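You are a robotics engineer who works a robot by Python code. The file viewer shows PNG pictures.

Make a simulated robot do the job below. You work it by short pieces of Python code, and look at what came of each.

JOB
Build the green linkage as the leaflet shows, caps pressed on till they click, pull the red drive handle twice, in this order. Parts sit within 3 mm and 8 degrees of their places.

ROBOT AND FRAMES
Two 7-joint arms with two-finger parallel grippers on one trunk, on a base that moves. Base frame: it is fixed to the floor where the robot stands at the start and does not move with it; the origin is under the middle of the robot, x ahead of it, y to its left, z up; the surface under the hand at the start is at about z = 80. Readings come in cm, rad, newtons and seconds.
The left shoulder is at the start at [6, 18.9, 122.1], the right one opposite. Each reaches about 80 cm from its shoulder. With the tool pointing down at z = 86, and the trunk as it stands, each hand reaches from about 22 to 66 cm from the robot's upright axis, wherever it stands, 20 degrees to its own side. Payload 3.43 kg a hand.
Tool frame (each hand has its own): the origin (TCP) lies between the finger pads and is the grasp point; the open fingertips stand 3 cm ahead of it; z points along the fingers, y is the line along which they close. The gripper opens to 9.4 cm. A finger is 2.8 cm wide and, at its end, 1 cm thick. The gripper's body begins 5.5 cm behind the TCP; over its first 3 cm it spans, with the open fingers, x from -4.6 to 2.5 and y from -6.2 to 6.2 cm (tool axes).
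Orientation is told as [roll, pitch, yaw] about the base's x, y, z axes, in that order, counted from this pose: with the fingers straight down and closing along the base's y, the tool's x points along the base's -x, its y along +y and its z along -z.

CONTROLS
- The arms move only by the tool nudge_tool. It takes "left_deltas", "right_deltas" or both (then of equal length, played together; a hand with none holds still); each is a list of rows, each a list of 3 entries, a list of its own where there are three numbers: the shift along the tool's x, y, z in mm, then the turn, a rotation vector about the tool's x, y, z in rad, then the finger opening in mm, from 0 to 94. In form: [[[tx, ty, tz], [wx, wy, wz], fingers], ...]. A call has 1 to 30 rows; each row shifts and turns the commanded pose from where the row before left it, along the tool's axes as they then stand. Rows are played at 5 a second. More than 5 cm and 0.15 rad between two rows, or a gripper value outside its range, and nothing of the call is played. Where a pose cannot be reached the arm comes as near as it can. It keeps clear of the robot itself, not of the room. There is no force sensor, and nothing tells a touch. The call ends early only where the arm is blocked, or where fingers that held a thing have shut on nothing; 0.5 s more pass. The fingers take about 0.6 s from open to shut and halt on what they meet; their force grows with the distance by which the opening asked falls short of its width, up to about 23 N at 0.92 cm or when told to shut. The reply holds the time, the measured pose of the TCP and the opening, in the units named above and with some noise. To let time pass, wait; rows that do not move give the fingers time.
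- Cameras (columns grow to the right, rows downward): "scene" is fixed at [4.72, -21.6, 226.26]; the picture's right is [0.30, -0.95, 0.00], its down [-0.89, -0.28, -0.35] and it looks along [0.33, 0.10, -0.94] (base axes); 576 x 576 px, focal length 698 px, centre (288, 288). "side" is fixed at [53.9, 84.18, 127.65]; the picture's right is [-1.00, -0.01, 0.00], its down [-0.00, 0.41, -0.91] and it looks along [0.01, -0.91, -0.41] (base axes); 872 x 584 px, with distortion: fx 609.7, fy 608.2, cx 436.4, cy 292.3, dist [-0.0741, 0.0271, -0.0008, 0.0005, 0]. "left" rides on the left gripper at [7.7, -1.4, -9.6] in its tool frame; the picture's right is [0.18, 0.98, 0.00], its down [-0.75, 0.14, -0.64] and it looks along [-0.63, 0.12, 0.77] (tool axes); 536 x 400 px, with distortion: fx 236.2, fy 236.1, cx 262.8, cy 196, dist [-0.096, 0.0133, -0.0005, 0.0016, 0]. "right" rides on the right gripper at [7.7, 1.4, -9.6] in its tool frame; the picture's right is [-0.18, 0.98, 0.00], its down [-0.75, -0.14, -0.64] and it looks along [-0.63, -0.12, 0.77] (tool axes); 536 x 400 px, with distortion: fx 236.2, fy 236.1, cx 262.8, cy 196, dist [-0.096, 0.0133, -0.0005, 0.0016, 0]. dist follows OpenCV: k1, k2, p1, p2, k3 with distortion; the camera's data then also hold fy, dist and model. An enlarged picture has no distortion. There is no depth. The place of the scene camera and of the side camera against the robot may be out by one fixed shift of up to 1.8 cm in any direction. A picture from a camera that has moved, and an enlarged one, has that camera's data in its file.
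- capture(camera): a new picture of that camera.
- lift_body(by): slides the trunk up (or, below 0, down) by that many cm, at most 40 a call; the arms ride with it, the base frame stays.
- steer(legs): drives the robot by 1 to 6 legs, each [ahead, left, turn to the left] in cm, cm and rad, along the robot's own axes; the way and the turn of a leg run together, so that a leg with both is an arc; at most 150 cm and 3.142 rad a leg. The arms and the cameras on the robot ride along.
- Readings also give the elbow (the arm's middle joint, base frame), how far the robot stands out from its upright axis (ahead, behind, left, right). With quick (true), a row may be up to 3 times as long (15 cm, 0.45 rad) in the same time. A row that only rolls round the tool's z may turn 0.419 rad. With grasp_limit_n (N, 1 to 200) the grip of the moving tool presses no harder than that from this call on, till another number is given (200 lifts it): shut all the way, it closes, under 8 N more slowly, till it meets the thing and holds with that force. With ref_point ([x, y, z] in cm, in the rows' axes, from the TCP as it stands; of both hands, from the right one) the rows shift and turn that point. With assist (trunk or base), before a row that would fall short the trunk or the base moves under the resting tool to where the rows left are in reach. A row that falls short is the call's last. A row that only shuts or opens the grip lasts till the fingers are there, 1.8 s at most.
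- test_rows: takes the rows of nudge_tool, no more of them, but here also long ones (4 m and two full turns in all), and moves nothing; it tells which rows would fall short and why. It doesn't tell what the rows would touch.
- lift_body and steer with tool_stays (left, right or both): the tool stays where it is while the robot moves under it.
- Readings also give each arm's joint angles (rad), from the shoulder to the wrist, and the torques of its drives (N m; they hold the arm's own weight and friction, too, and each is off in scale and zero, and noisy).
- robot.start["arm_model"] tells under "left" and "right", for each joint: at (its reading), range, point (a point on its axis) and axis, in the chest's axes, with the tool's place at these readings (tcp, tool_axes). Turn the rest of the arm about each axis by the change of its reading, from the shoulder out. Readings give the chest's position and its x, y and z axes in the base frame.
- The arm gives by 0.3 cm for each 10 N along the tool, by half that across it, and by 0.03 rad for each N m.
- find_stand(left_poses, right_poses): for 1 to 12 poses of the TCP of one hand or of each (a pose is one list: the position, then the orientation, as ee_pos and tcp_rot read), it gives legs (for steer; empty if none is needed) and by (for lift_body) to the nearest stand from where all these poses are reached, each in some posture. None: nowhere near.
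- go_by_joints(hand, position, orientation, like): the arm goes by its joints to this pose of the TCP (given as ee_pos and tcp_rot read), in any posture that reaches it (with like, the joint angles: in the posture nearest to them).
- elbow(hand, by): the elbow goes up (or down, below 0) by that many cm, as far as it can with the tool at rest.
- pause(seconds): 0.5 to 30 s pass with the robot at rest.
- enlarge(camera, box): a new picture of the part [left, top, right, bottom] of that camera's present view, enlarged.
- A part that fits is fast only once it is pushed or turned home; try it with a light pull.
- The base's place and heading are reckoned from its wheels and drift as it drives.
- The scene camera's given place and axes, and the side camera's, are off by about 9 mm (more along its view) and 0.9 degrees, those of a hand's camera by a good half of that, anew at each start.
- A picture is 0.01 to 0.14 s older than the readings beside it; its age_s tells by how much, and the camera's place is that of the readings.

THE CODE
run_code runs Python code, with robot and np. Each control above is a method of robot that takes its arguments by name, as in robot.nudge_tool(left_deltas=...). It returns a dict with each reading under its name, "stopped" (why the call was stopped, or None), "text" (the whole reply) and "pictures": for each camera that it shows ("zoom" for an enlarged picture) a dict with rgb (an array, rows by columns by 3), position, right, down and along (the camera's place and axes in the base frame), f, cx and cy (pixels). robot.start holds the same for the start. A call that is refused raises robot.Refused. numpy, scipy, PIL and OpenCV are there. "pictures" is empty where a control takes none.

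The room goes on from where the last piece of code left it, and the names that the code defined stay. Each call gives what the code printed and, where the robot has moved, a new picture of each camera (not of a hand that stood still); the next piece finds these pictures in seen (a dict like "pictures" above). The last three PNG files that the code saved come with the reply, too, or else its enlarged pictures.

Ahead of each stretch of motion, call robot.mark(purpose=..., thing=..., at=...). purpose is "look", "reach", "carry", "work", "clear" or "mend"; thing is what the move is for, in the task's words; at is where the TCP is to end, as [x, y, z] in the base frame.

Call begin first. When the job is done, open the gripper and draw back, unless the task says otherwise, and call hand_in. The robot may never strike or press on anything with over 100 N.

Request:
begin()

```text
The code runs in /workdir/runs/start0.
time_s: 0.0
left_ee_pos: [32.25, 43.31, 101.66]
left_tcp_rot: [0.001, 0.002, 0.001]
left_gripper_width: 9.41
left_joint angles: [0.75, 0.407, 0.431, 1.834, 0.0, 0.469, -0.75]
left_joint torques: [0.52, -10.92, -7.93, -3.07, 0.01, -0.2, -0.01]
left_elbow: [20.92, 32.83, 144.72]
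right_ee_pos: [32.31, -43.19, 101.99]
right_tcp_rot: [0.001, 0.002, -0.001]
right_gripper_width: 9.4
right_joint angles: [0.75, 0.387, 0.447, 1.824, 0.0, 0.483, -0.75]
right_joint torques: [-0.38, -11.56, -8.33, -3.46, -0.05, -0.01, -0.06]
right_elbow: [20.63, -32.62, 144.9]
trunk travel left (down, up): [-79.3, 19.7]
robot x, y, heading: [0.57, -0.47, -0.003]
stands out: [37.7, 23.0, 49.4, 49.4]
chest position: [0.09, -0.17, 122.06]
chest axes: [[1.0, 0.0, -0.0011], [0.0, 1.0, 0.0], [0.0011, 0.0, 1.0]]
at 0 s; pictures: scene, right, left, side
```

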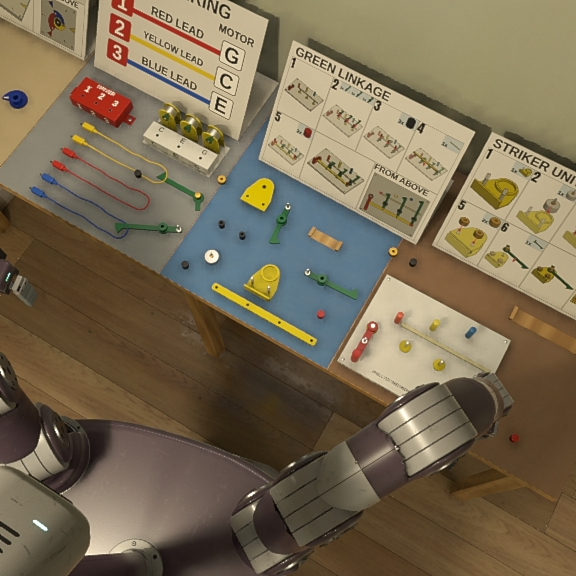

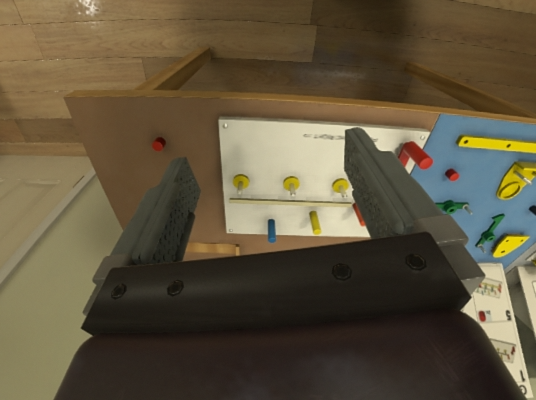

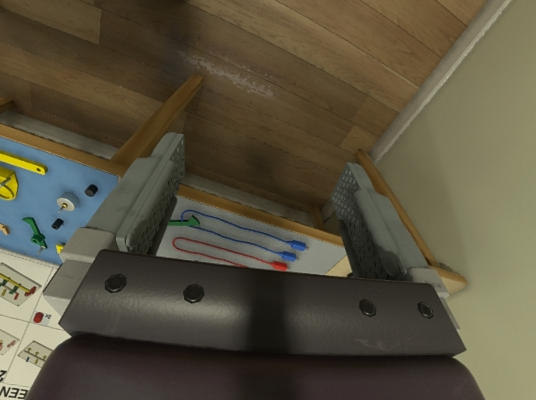

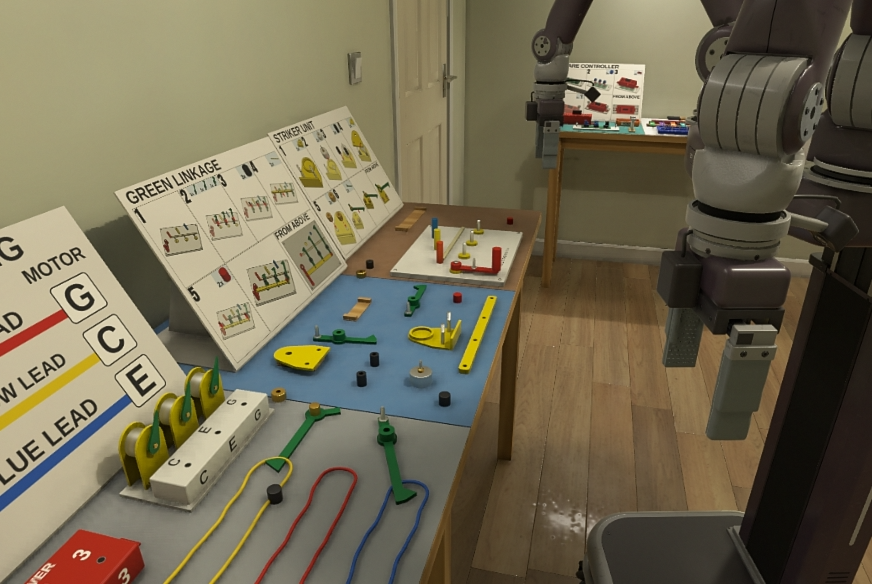

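```python
from PIL import Image
import cv2
def save(p, name):
    Image.fromarray(p['rgb'] if isinstance(p,dict) else p).save(name)
r = robot.enlarge(camera="scene", box=[255,35,475,255])
print(r.keys()); print({k:v for k,v in r['pictures']['zoom'].items() if k!='rgb'}, r['pictures']['zoom']['rgb'].shape)
save(r['pictures']['zoom'],'a.png')
print(robot.start.keys())
print(robot.start['arm_model'])
```

```text
dict_keys(['stopped', 'text', '2.62 times; it has an f, cx and cy of its own', 'pictures'])
{'position': array([  4.72, -21.6 , 226.26]), 'right': array([ 0.3022, -0.9533,  0.    ]), 'down': array([-0.8945, -0.2835, -0.3458]), 'along': array([ 0.3296,  0.1045, -0.9383]), 'f': 1827.9, 'cx': 86.4, 'cy': 662.4, 'age_s': 0.029} (576, 576, 3)
dict_keys(['stopped', 'text', 'time_s', 'left_ee_pos', 'left_tcp_rot', 'left_gripper_width', 'left_joint angles', 'left_joint torques', 'left_elbow', 'right_ee_pos', 'right_tcp_rot', 'right_gripper_width', 'right_joint angles', 'right_joint torques', 'right_elbow', 'trunk travel left (down, up)', 'robot x, y, heading', 'stands out', 'chest position', 'chest axes', 'pictures', 'arm_model'])
{'left': {'at': [0.74997, 0.40631, 0.43127, 1.83417, 0.0, 0.46984, -0.74997], 'range': [[-2.25147, 2.25147], [-0.31416, 2.70526], [-0.45379, 1.65806], [0.03491, 2.56563], [-2.86234, 2.86234], [-2.00713, 0.95993], [-3.00197, 3.00197]], 'point': [[5.88, 18.88, -9.95], [5.86, 18.88, 0.05], [10.44, 23.16, 14.64], [20.76, 32.78, 22.7], [25.9, 37.56, 16.56], [32.01, 43.24, 0.16], [32.02, 43.24, -6.84]], 'axis': [[-0.0011, 0.0, 1.0], [-0.6816, 0.7317, -0.0008], [-0.6816, 0.7317, -0.0008], [-0.6816, 0.7317, -0.0008], [-0.3323, -0.3086, 0.8912], [-0.6816, 0.7318, -0.0007], [-0.0012, -0.0001, 1.0]], 'slides': [False, False, False, False, False, False, False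], 'tcp': [32.03, 43.24, -20.34], 'tool_axes': [[-1.0, 0.0001, -0.0012], [0.0001, 1.0, 0.0001], [0.0012, 0.0001, -1.0]]}, 'right': {'at': [0.74997, 0.38746, 0.44733, 1.82352, -0.00017, 0.48311, -0.74979], 'range': [[-2.25147, 2.25147], [-0.31416, 2.70526], [-0.45379, 1.65806], [0.03491, 2.56563], [-2.86234, 2.86234], [-2.00713, 0.95993], [-3.00197, 3.00197]], 'point': [[5.88, -18.88, -9.95], [5.86, -18.88, 0.05], [10.24, -22.97, 14.75], [20.54, -32.58, 22.85], [25.74, -37.41, 16.8], [32.01, -43.24, 0.52], [32.02, -43.24, -6.48]], 'axis': [[0.0011, 0.0, -1.0], [0.6816, 0.7317, 0.0008], [0.6816, 0.7317, 0.0008], [0.6816, 0.7317, 0.0008], [0.341, -0.3167, -0.8851], [0.6815, 0.7318, 0.0007], [0.0011, -0.0001, -1.0]], 'slides': [False, False, False, False, False, False, False], 'tcp': [32.03, -43.24, -19.98], 'tool_axes': [[-1.0, 0.0, -0.0011], [0.0, 1.0, -0.0001], [0.0011, -0.0001, -1.0]]}}
at 0 s; pictures: a.png
```

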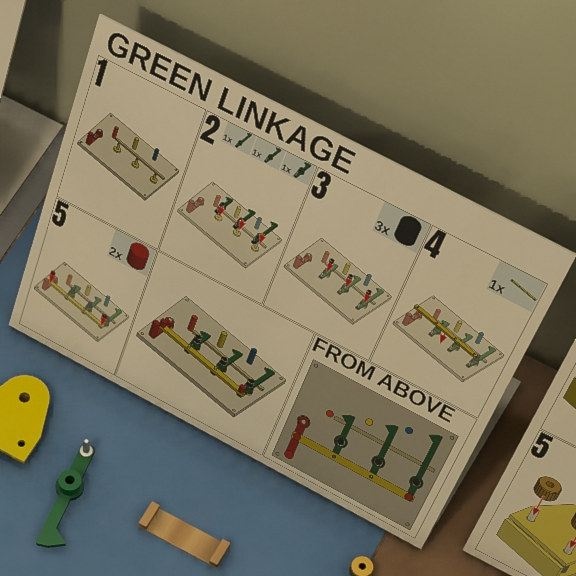

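```python
def zoom(cam, box, name=None):
    p = robot.enlarge(camera=cam, box=[int(b) for b in box])['pictures']['zoom']
    if name: save(p,name)
    return p
def zc(cam,cx,cy,s,name=None,up=1):
    p=zoom(cam,[cx-s/2,cy-s/2,cx+s/2,cy+s/2])
    if name:
        im=p['rgb']
        if up!=1: im=cv2.resize(im,None,fx=up,fy=up,interpolation=cv2.INTER_CUBIC)
        save(im,name)
    return p
zc('scene',345,107,76,'a.png',1.6)
zc('scene',395,203,84,'b.png',1.6)
zc('scene',335,170,70,'c.png',1.6)
```

```text
at 0 s; pictures: a.png, b.png, c.png
```

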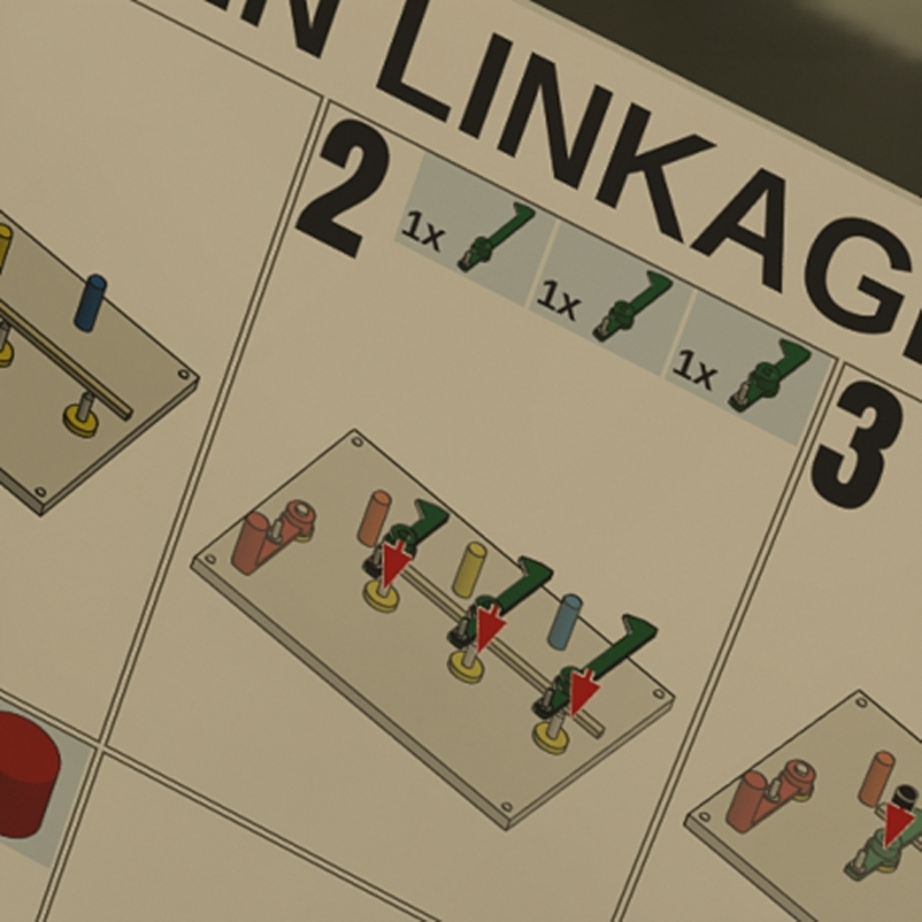

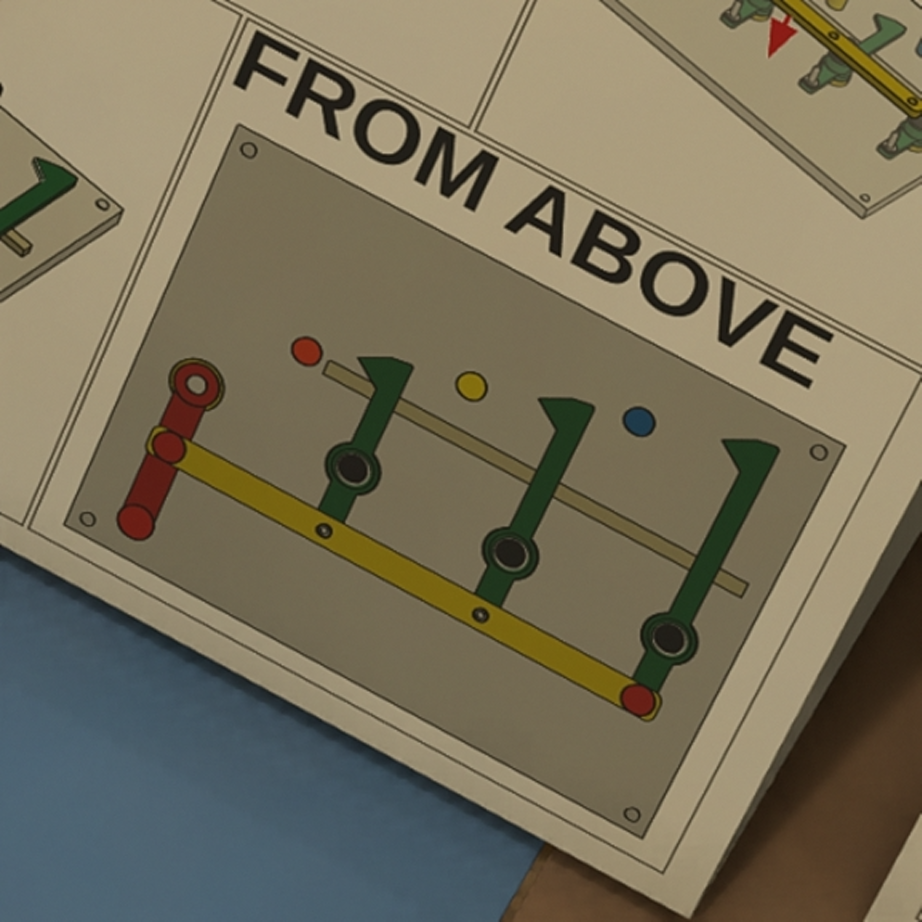

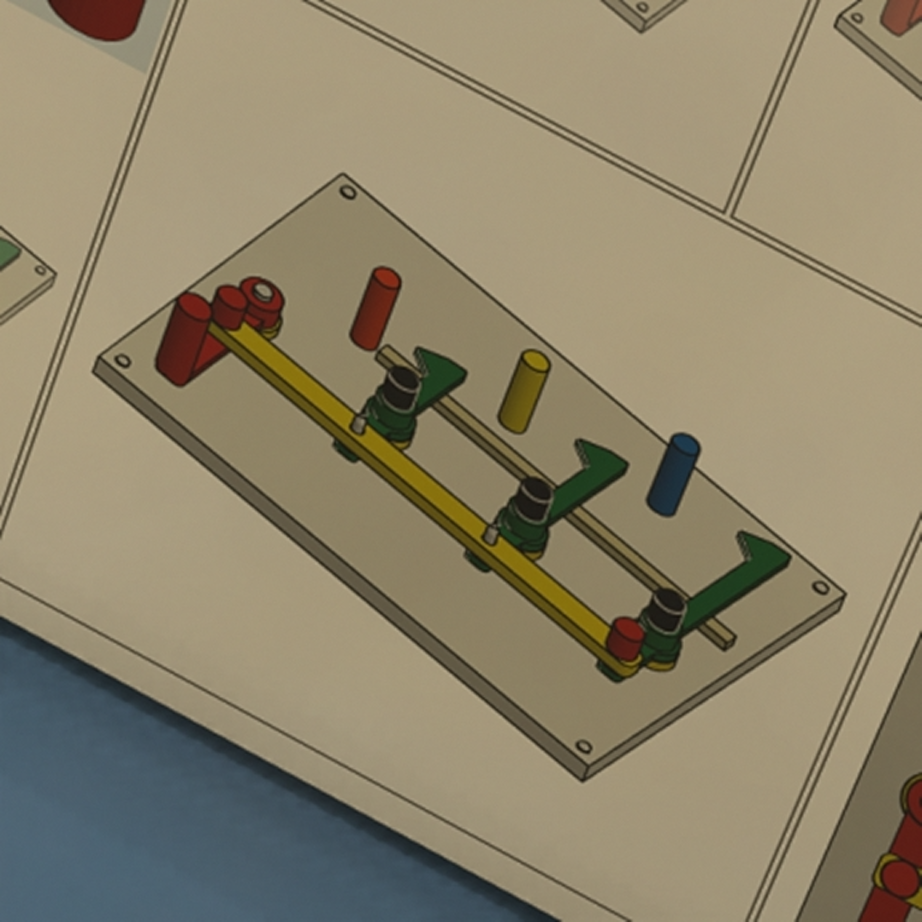

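```python
zc('scene',392,133,70,'a.png',1.6)
zc('scene',435,157,70,'b.png',1.6)
zc('scene',292,142,70,'c.png',1.6)
```

```text
at 0 s; pictures: a.png, b.png, c.png
```

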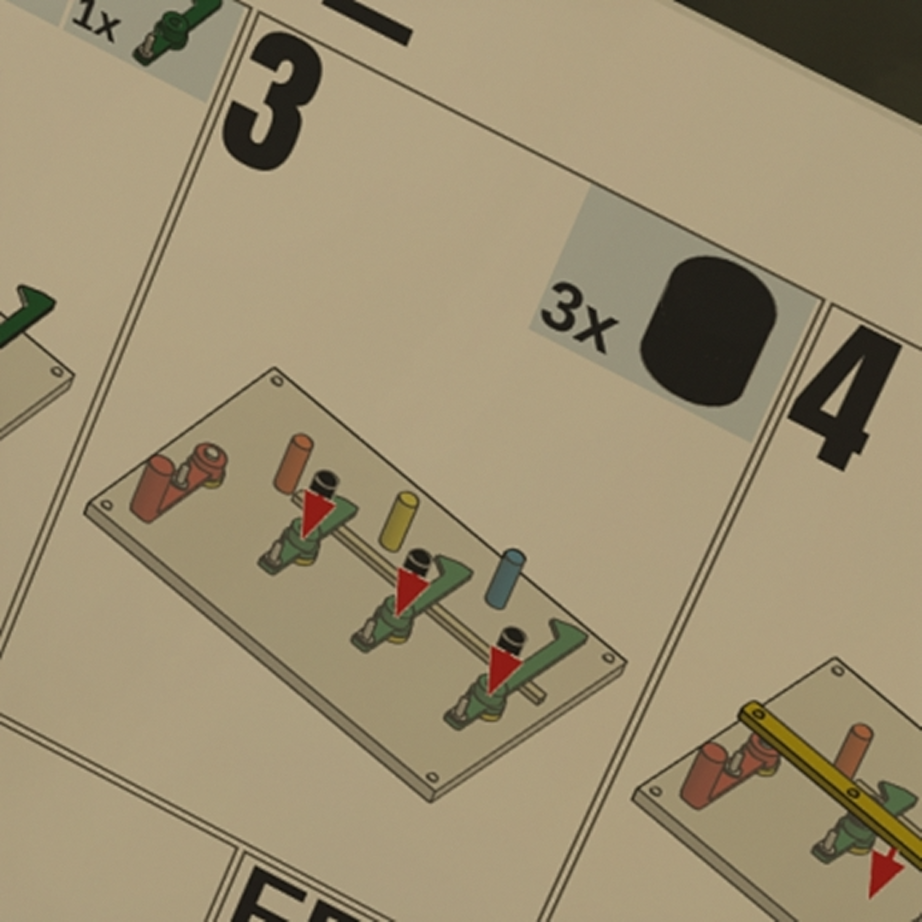

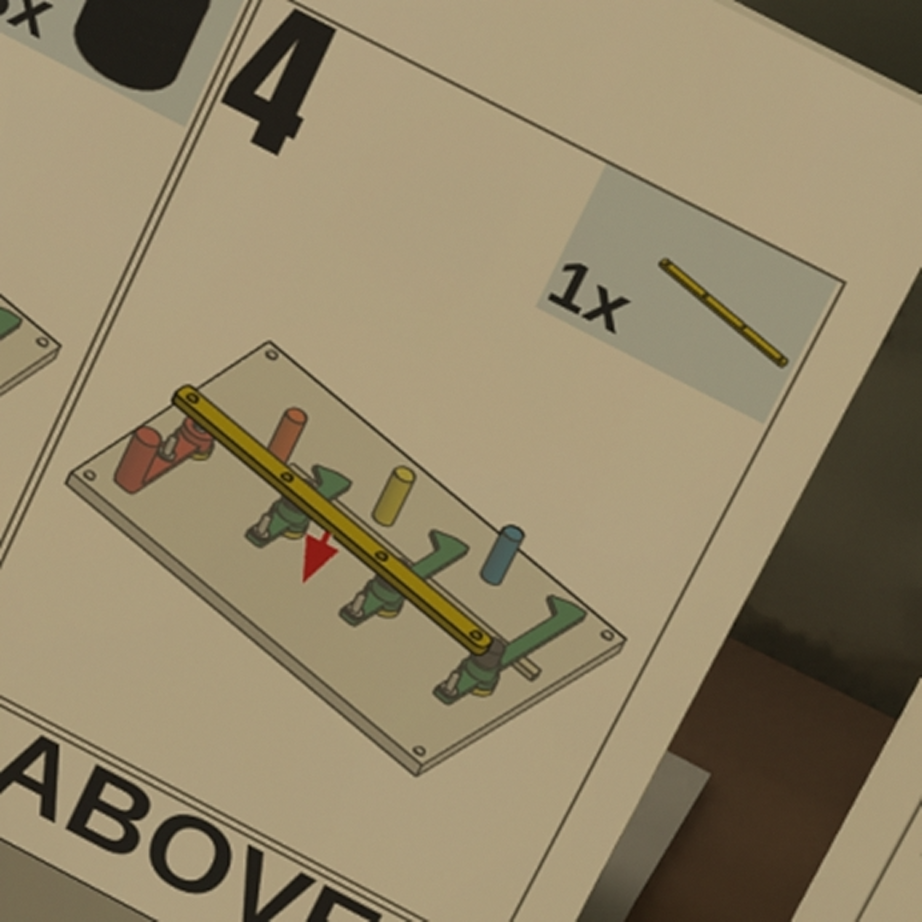

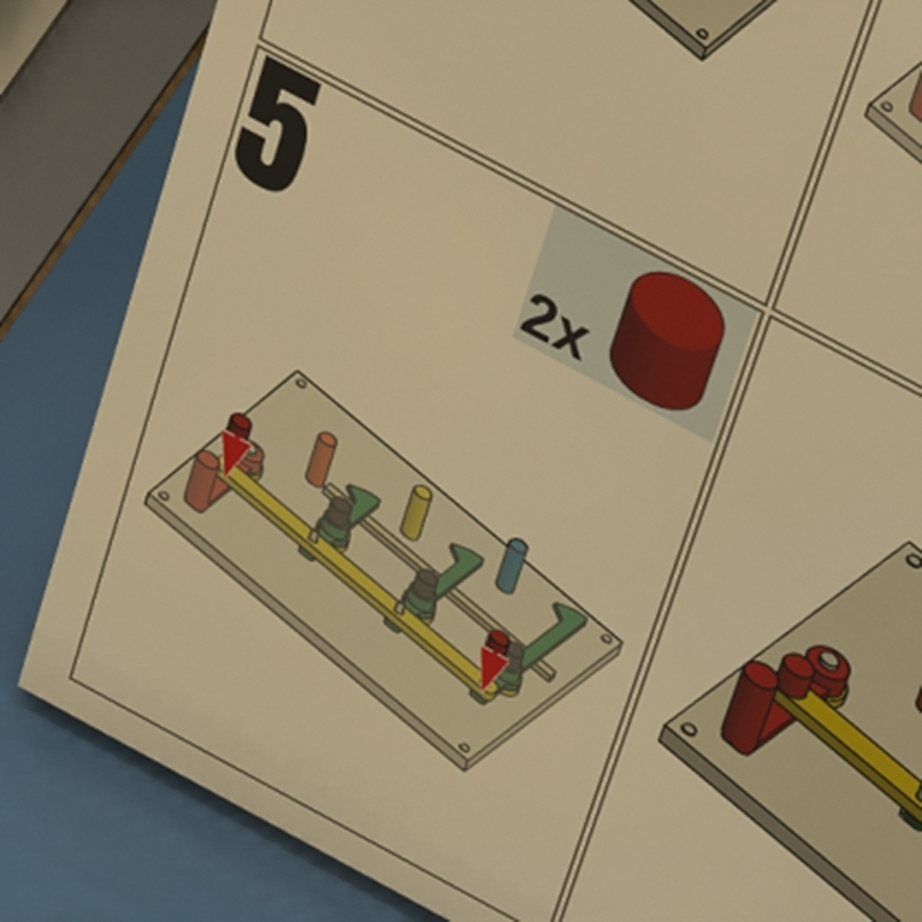

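```python
zc('scene',285,260,200,'a.png',1.6)
zc('scene',435,350,210,'b.png',1.6)
zc('scene',165,195,150,'c.png',1.6)
```

```text
at 0 s; pictures: a.png, b.png, c.png
```

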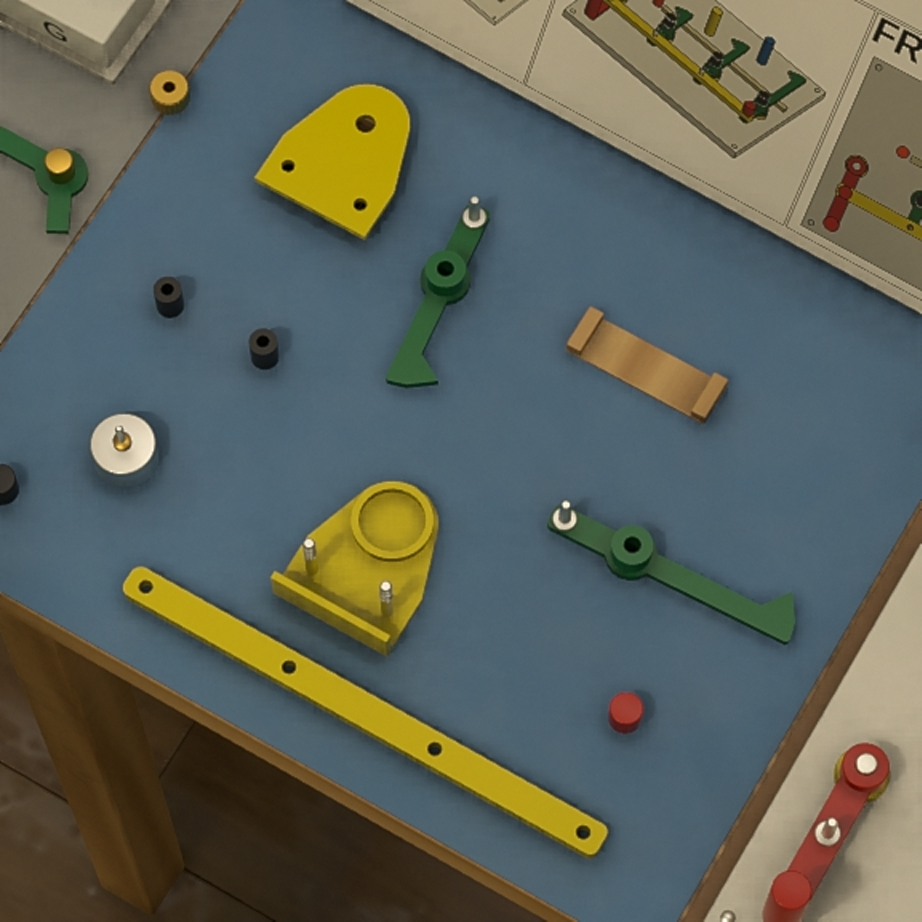

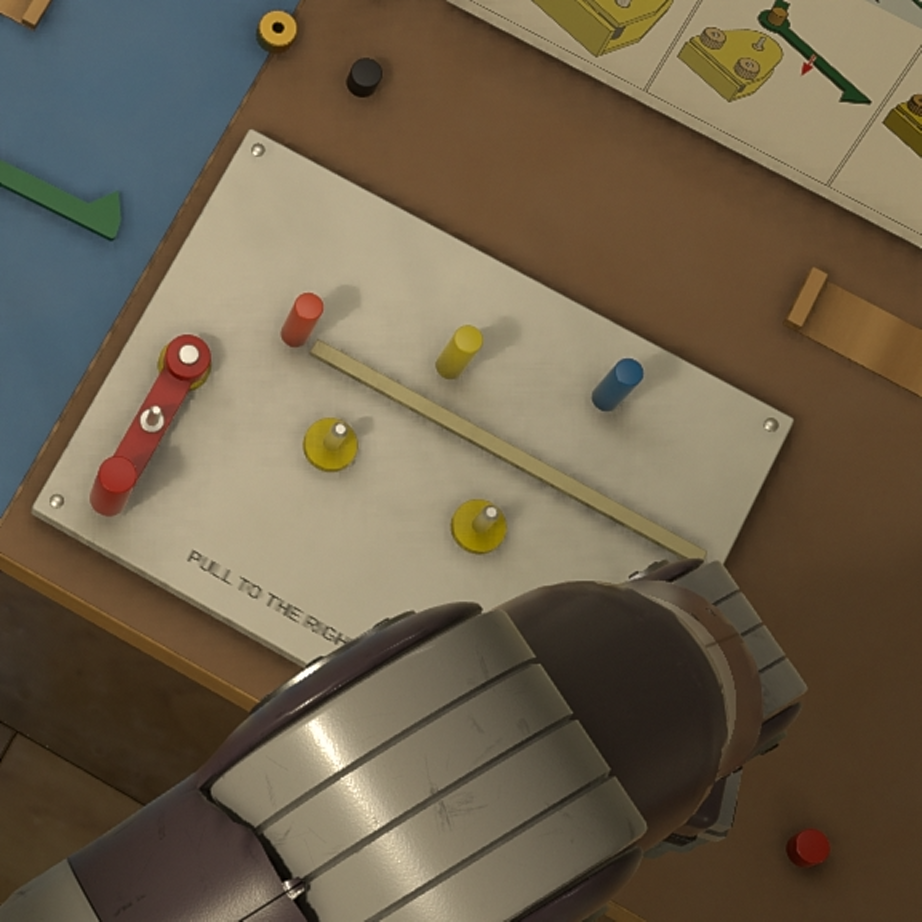

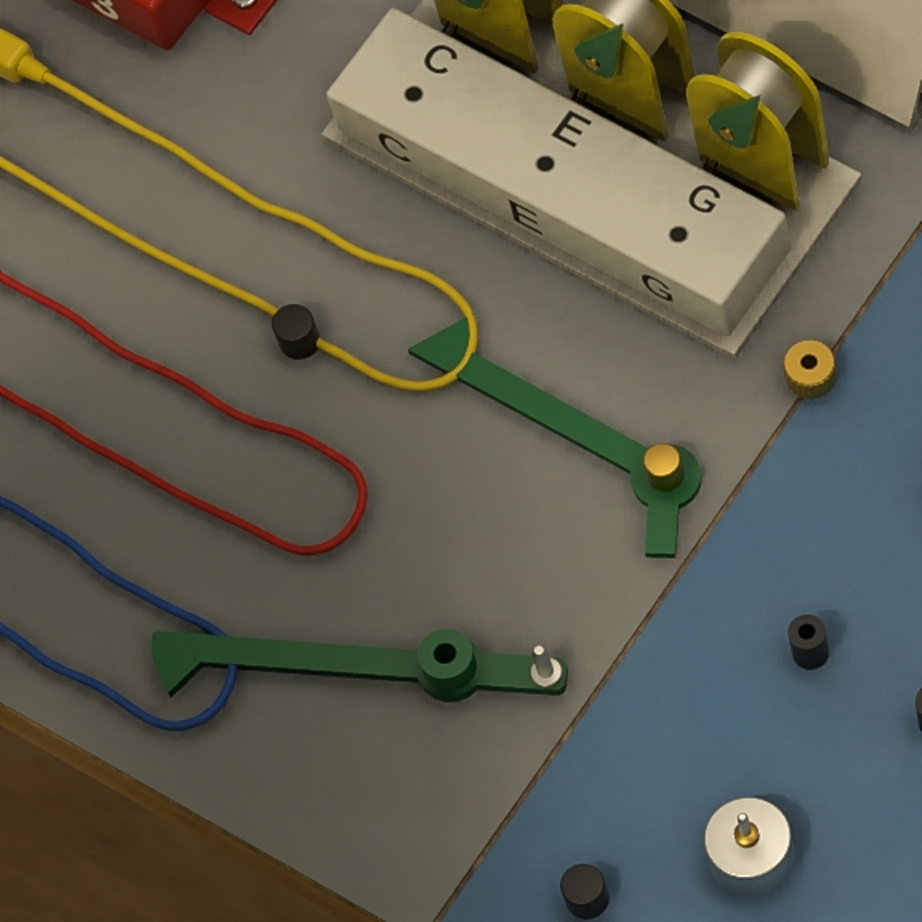

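```python
zoom('side',[380,200,545,310],'a.png')
zoom('side',[290,270,510,417],'b.png')
zoom('side',[240,380,470,534],'c.png')
print({k:v for k,v in robot.start['pictures']['right'].items() if k!='rgb'})
print({k:v for k,v in robot.start['pictures']['side'].items() if k!='rgb'})
print({k:v for k,v in robot.start['pictures']['left'].items() if k!='rgb'})
```

```text
{'position': array([ 24.8 , -41.83, 111.72]), 'right': array([ 0.1841,  0.9829, -0.0012]), 'down': array([ 0.7541, -0.1405,  0.6416]), 'along': array([ 0.6305, -0.119 , -0.767 ]), 'f': 236.2, 'cx': 262.8, 'cy': 196.0, 'fy': 236.1, 'dist': array([-0.096 ,  0.0133, -0.0005,  0.0016,  0.    ]), 'model': 'radial', 'age_s': 0.03}
{'position': array([ 53.9 ,  84.18, 127.65]), 'right': array([-1.    , -0.0067,  0.    ]), 'down': array([-0.0028,  0.4101, -0.9121]), 'along': array([ 0.0061, -0.912 , -0.4101]), 'f': 609.7, 'cx': 436.4, 'cy': 292.3, 'fy': 608.2, 'dist': array([-0.0741,  0.0271, -0.0008,  0.0005,  0.    ]), 'model': 'radial', 'age_s': 0.03}
{'position': array([ 24.57,  41.82, 111.26]), 'right': array([-1.832e-01,  9.831e-01,  3.000e-04]), 'down': array([0.754 , 0.1403, 0.6417]), 'along': array([ 0.6308,  0.1177, -0.767 ]), 'f': 236.2, 'cx': 262.8, 'cy': 196.0, 'fy': 236.1, 'dist': array([-0.096 ,  0.0133, -0.0005,  0.0016,  0.    ]), 'model': 'radial', 'age_s': 0.034}
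at 0 s; pictures: a.png, b.png, c.png
```

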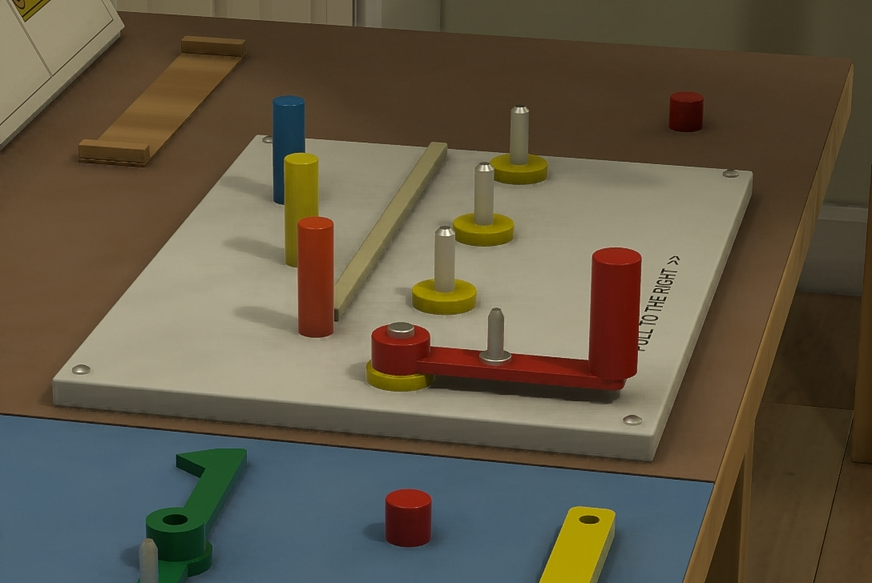

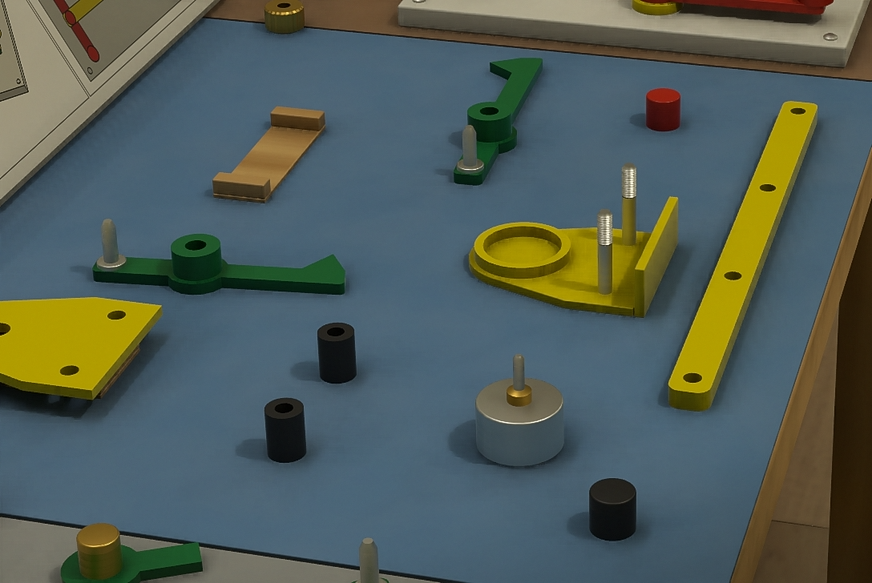

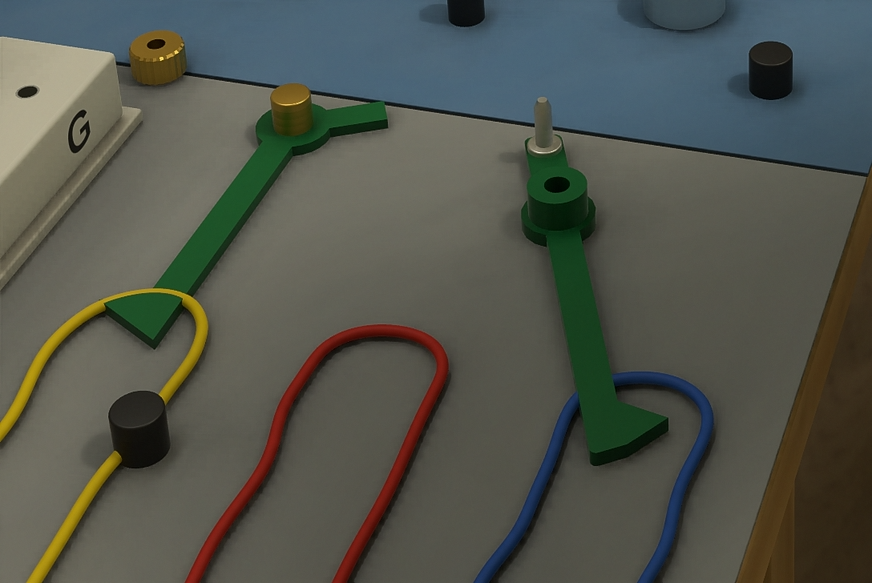

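```python
Z={}
Z['r0a']=zoom('right',[200,100,400,250]); 
Z['r0b']=zoom('right',[376,120,536,260]); 
Z['l0a']=zoom('left',[0,140,210,280])
def up(p,name,k=2):
    save(cv2.resize(p['rgb'],None,fx=k,fy=k,interpolation=cv2.INTER_CUBIC),name)
up(Z['r0a'],'a.png');up(Z['r0b'],'b.png');up(Z['l0a'],'c.png')
for k in Z: print({a:v for a,v in Z[k].items() if a!='rgb'},Z[k]['rgb'].shape)
```

```text
{'position': array([ 24.8 , -41.83, 111.72]), 'right': array([ 0.1841,  0.9829, -0.0012]), 'down': array([ 0.7541, -0.1405,  0.6416]), 'along': array([ 0.6305, -0.119 , -0.767 ]), 'f': 596.2, 'cx': 167.8, 'cy': 253.9, 'age_s': 0.03} (396, 536, 3)
{'position': array([ 24.8 , -41.83, 111.72]), 'right': array([ 0.1841,  0.9829, -0.0012]), 'down': array([ 0.7541, -0.1405,  0.6416]), 'along': array([ 0.6305, -0.119 , -0.767 ]), 'f': 581.3, 'cx': -259.3, 'cy': 214.1, 'age_s': 0.03} (396, 536, 3)
{'position': array([ 24.57,  41.82, 111.26]), 'right': array([-1.832e-01,  9.831e-01,  3.000e-04]), 'down': array([0.754 , 0.1403, 0.6417]), 'along': array([ 0.6308,  0.1177, -0.767 ]), 'f': 502.7, 'cx': 648.9, 'cy': 162.1, 'age_s': 0.034} (396, 536, 3)
at 0 s; pictures: a.png, b.png, c.png
```

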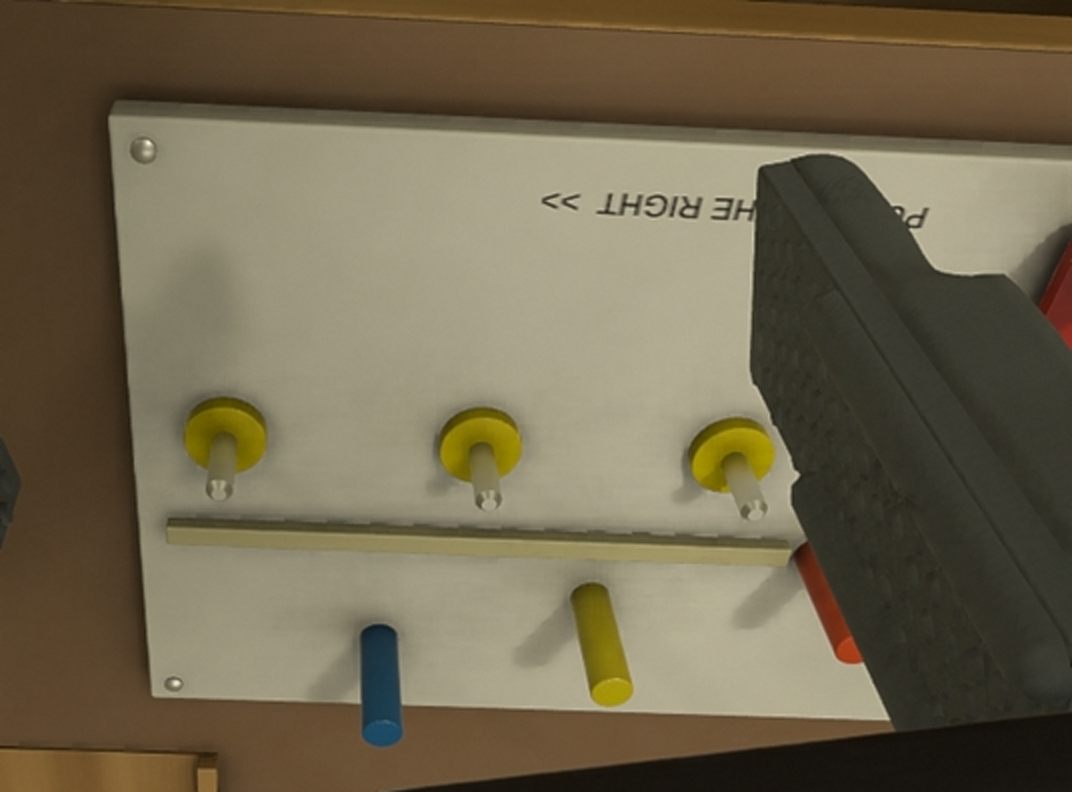

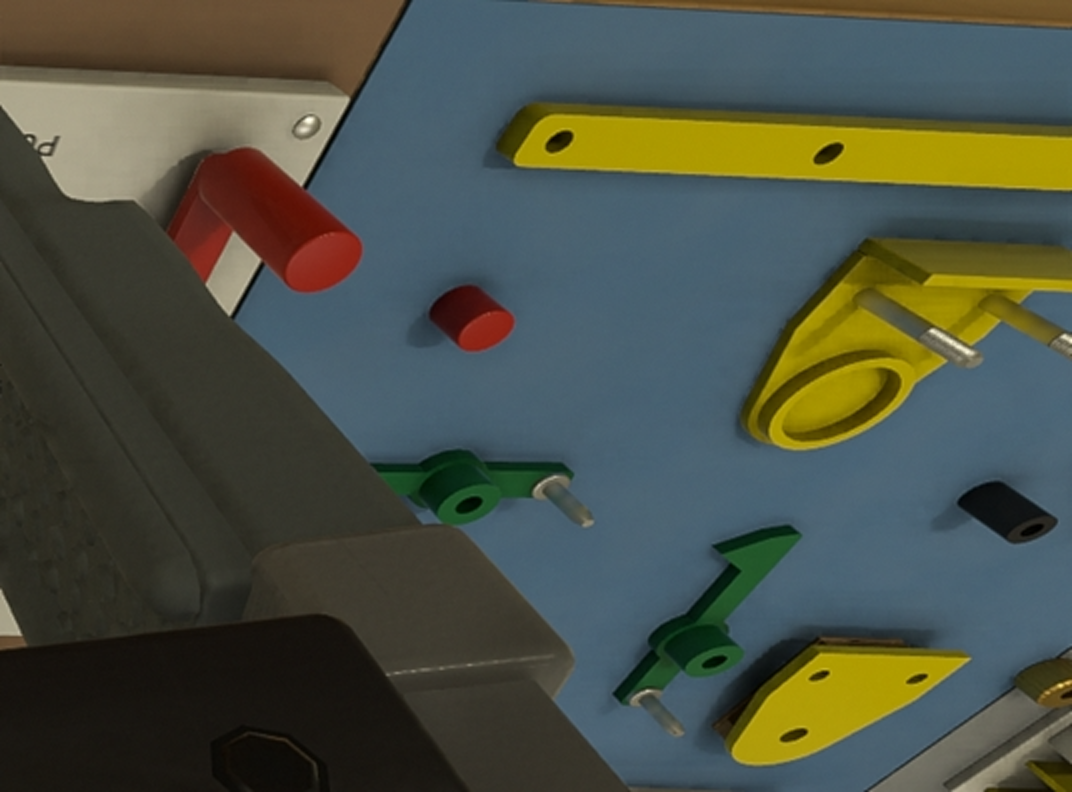

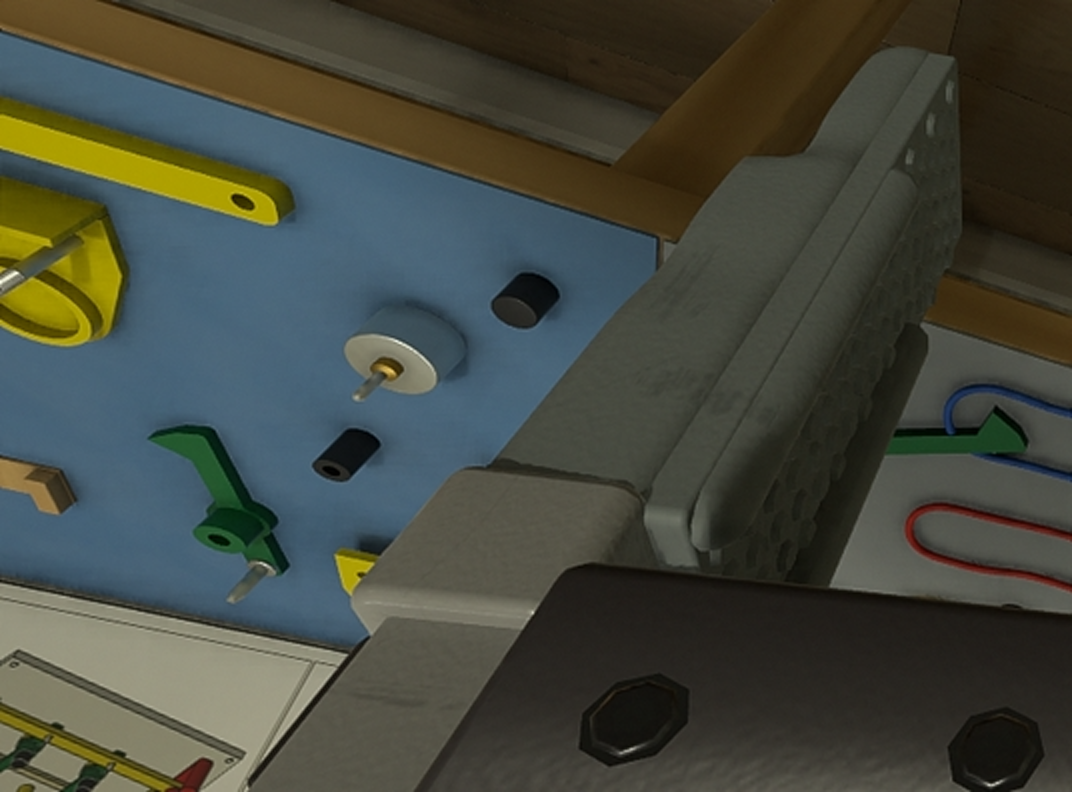

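```python
from scipy.spatial.transform import Rotation as Rot
from scipy.optimize import least_squares
np.set_printoptions(precision=3,suppress=True,linewidth=160)
def tiny(): Image.new('RGB',(8,8)).save('t.png')
Z['sA']=zc('scene',285,260,200); Z['sB']=zc('scene',435,350,210); Z['sC']=zc('scene',165,195,150)
Z['da']=zoom('side',[380,200,545,310]);Z['db']=zoom('side',[290,270,510,417]);Z['dc']=zoom('side',[240,380,470,534])
def Rcam(p):
    R=np.array([p['right'],p['down'],p['along']]).T
    u,_,vt=np.linalg.svd(R); return u@vt
OBS0=[]
def add0(cam,z,k,d):
    p=Z[z]
    for n,(u,v) in d.items():
        OBS0.append((cam,np.array(p['position']),Rcam(p),n,np.array([(u/k-p['cx'])/p['f'],(v/k-p['cy'])/p['f']]),1.0/(k*p['f'])))
k=922/576
add0('scene','sA',k,dict(Sh=(445,269),Sp=(475,201),Mh=(632,545),Mp=(566,505),b1=(146,586),b2=(289,667),b3=(435,748.5),b4=(583,832),rc1=(626,709),sp1=(167,290),sp2=(263,341),mot=(119,430),y1=(366,124),y2=(288,166),y3=(360,204),nut1=(168,87),piv=(866,764),hp=(830,822),ht=(792,890)))
add0('scene','sB',k,dict(sFL=(258,150),sNL=(57,501),sFR=(771,425),p1=(341,430),p2=(491,513),pr=(308,306),py=(468,338),pb=(629,372),bc3=(366,73),nut2=(279,28),rc2=(812,847),piv=(189,355),ht=(118,475),hp=(155,410)))
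add0('scene','sC',k,dict(Lh=(445,653),Lp=(539,650),bc1=(293,324),bc2=(583,884),nut1=(809,362)))
add0('side','da',1,dict(p1=(444,229),p2=(484,165),p3=(520,108),pr=(315,223),py=(301,158),pb=(288,101),piv=(401,327),ht=(616,256),hp=(496,310),sFL=(81,369),sNL=(632,419),sNR=(730,173),sFR=(268,139),rc1=(408,498),rc2=(686,97),b4=(589,519),Mh=(175,519)))
add0('side','db',1,dict(Sh=(196,245),Sp=(108,221),Mh=(489,111),Mp=(469,127),b1=(692,377),b2=(733,275),b3=(767,187),b4=(798,111),sp1=(284,408),sp2=(336,332),mot=(519,356),bc2=(612,491),rc1=(663,96),nut2=(283,6),y2=(69,370),y3=(117,315)))
add0('side','dc',1,dict(Lh=(557,184),Lp=(542,100),bc1=(136,411),bc2=(771,53),nut1=(156,44)))
add0('right','r0a',2,dict(p3=(219,490),p2=(488,502),p1=(754,511),sNR=(143,150),sFR=(174,684),pb=(382,732),py=(612,691)))
add0('right','r0b',2,dict(sNL=(307,126),ht=(323,262),rc1=(487,330),b4=(559,142),b3=(829,153),Mh=(468,504),Mp=(588,522),Sh=(714,661),Sp=(679,733),sp2=(1031,528),y1=(793,735),y2=(917,679),y3=(819,676)))
add0('left','l0a',2,dict(b1=(242,202),bc2=(514,312),mot=(358,398),sp2=(331,470),Sh=(218,540),Sp=(232,600)))
cams=['scene','side','right','left']
names=sorted({o[3] for o in OBS0})
def tri(rays):
    A=np.zeros((3,3));b=np.zeros(3)
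    for c,d in rays:
        d=d/np.linalg.norm(d);M=np.eye(3)-np.outer(d,d);A+=M;b+=M@c
    return np.linalg.solve(A,b)
X0=np.array([tri([(o[1],o[2]@np.r_[o[4],1]) for o in OBS0 if o[3]==n]) for n in names])
def res(x):
    C=x[:24].reshape(4,6);X=x[24:].reshape(-1,3);r=[]
    for cam,c,R,n,uv,s in OBS0:
        e=C[cams.index(cam)]
        q=(R@Rot.from_rotvec(e[3:]).as_matrix()).T@(X[names.index(n)]-c-R@e[:3])
        r+=list((q[:2]/q[2]-uv)/s)
    for i,(st,sr) in enumerate([(1.2,.012),(1.2,.012),(.3,.006),(.3,.006)]):
        r+=list(C[i,:3]/st)+list(C[i,3:]/sr)
    return np.array(r)
s=least_squares(res,np.r_[np.zeros(24),X0.ravel()])
C0=dict(zip(cams,s.x[:24].reshape(4,6)));P0=dict(zip(names,s.x[24:].reshape(-1,3)))
print(C0, np.sqrt(np.mean(s.fun**2)),np.abs(s.fun).max())
for n in names: print(n,P0[n])
tiny()
```

```text
Traceback (most recent call last):
  File "code7", line 33, in <module>
    X0=np.array([tri([(o[1],o[2]@np.r_[o[4],1]) for o in OBS0 if o[3]==n]) for n in names])
                 ~~~^^^^^^^^^^^^^^^^^^^^^^^^^^^^^^^^^^^^^^^^^^^^^^^^^^^^^^
  File "code7", line 32, in tri
    return np.linalg.solve(A,b)
           ~~~~~~~~~~~~~~~^^^^^
numpy.linalg.LinAlgError: Singular matrix
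at 0 s; pictures: 021_zoom.png, 022_zoom.png, 023_zoom.png
```

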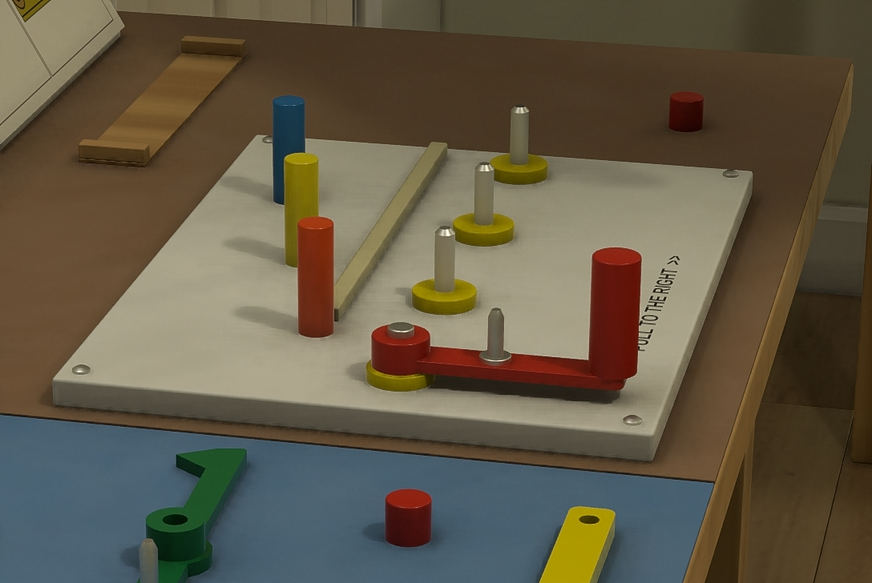

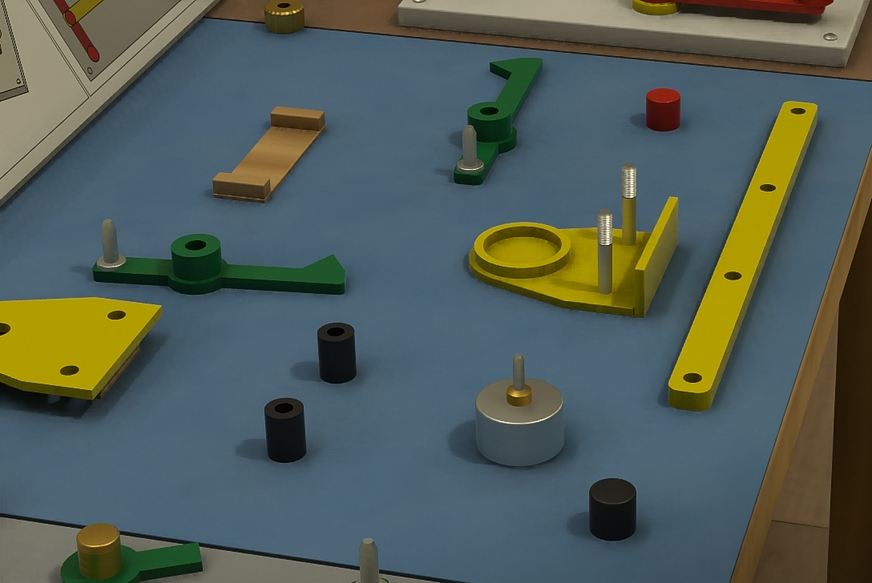

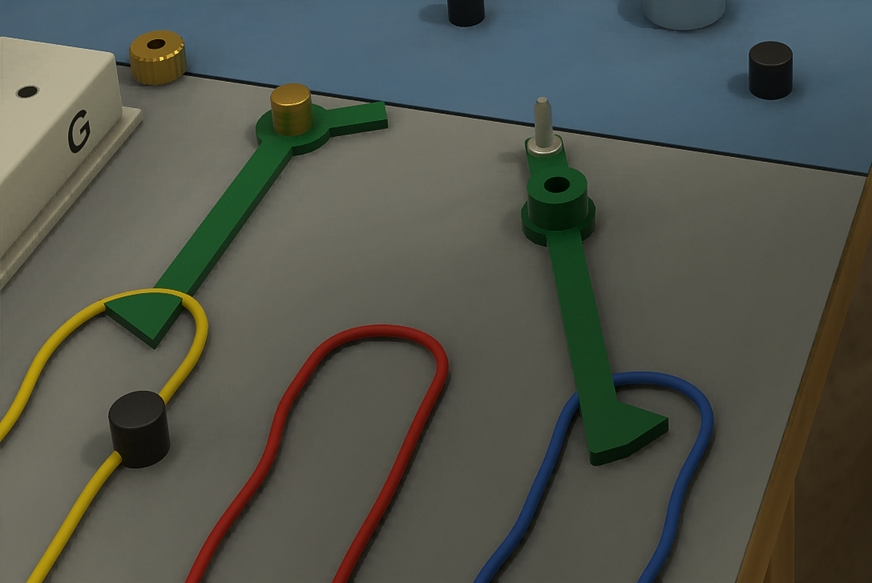

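```python
tiny()
Z['dd']=zoom('side',[300,215,445,312])
im=Z['dd']['rgb'].astype(int)
m=(im.max(2)<60).astype(np.uint8)
n,lab,st,ce=cv2.connectedComponentsWithStats(m)
for i in range(1,n):
    if 800<st[i,4]<5000: print(st[i],ce[i])
i=[i for i in range(1,n) if 800<st[i,4]<5000 and abs(ce[i][0]-420)<30][0]
add0('side','dd',1,dict(bc3=(st[i,0]+st[i,2]/2,st[i,1]+st[i,2]*0.21)))
X0=np.array([tri([(o[1],o[2]@np.r_[o[4],1]) for o in OBS0 if o[3]==n]) for n in names])
groups=[['sFL','sNL','sFR','sNR'],['p1','p2','p3'],['Sh','Mh','Lh'],['Sp','Mp','Lp'],['b1','b2','b3','b4'],['bc1','bc2','bc3'],['rc1','rc2'],['nut1','nut2']]
def res(x):
    C=x[:24].reshape(4,6);X=x[24:].reshape(-1,3);r=[]
    for cam,c,R,n,uv,s in OBS0:
        e=C[cams.index(cam)]
        q=(R@Rot.from_rotvec(e[3:]).as_matrix()).T@(X[names.index(n)]-c-R@e[:3])
        r+=list((q[:2]/q[2]-uv)/s)
    for i,(st,sr) in enumerate([(1.2,.012),(1.2,.012),(.3,.006),(.3,.006)]):
        r+=list(C[i,:3]/st)+list(C[i,3:]/sr)
    for g in groups:
        z=np.array([X[names.index(n),2] for n in g]); r+=list((z-z.mean())/0.02)
    return np.array(r)
s=least_squares(res,np.r_[np.zeros(24),X0.ravel()])
C0=dict(zip(cams,s.x[:24].reshape(4,6)));P0=dict(zip(names,s.x[24:].reshape(-1,3)))
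print(C0, np.sqrt(np.mean(s.fun**2)),np.abs(s.fun).max())
for n in names: print(n,P0[n])
```

```text
[ 274    0  298  284 1998] [423.435 140.153]
[ 397  269   49   57 2448] [420.998 297.036]
[   4  322  868  261 4359] [306.295 420.251]
[ 648  495   81   88 2888] [691.211 533.819]
{'scene': array([ 5.901, -3.025,  7.734, -0.042, -0.06 ,  0.024]), 'side': array([ 0.711, -2.871,  4.016, -0.044,  0.022, -0.055]), 'right': array([ 2.314, -1.495,  0.23 ,  0.045,  0.041,  0.016]), 'left': array([-1.903,  0.793, -1.249,  0.025,  0.032,  0.035])} 7.353417358516718 61.79689973958611
Lh [56.799 25.542 83.201]
Lp [57.574 22.268 83.931]
Mh [ 55.286 -10.023  82.719]
Mp [55.973 -6.747 83.619]
Sh [65.728  2.153 82.823]
Sp [69.066  1.77  83.552]
b1 [47.5   10.263 82.719]
b2 [45.595  2.881 82.641]
b3 [43.773 -4.453 82.574]
b4 [ 42.08  -11.884  82.464]
bc1 [66.848 35.874 84.84 ]
bc2 [50.056 18.63  84.681]
bc3 [ 64.04  -28.538  85.727]
hp [ 44.902 -22.075  85.009]
ht [ 40.999 -21.368  87.504]
mot [53.365 13.368 85.583]
nut1 [71.229 17.604 82.134]
nut2 [ 65.393 -22.332  81.86 ]
p1 [ 46.467 -30.254  84.521]
p2 [ 44.688 -37.552  84.48 ]
p3 [ 42.846 -44.7    84.449]
pb [ 52.449 -41.754  85.172]
piv [ 48.095 -22.84   83.839]
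pr [ 51.239 -27.407  85.69 ]
py [ 51.858 -34.585  85.473]
rc1 [ 47.933 -11.978  82.525]
rc2 [ 34.855 -54.231  82.341]
sFL [ 59.151 -23.078  81.746]
sFR [ 52.858 -48.685  81.634]
sNL [ 40.252 -18.878  82.076]
sNR [ 34.161 -44.701  81.877]
sp1 [60.983 14.039 83.506]
sp2 [59.749  9.02  83.472]
y1 [71.876  7.976 82.654]
y2 [68.744 11.    82.648]
y3 [67.858  7.123 82.494]
at 0 s; pictures: t.png
```

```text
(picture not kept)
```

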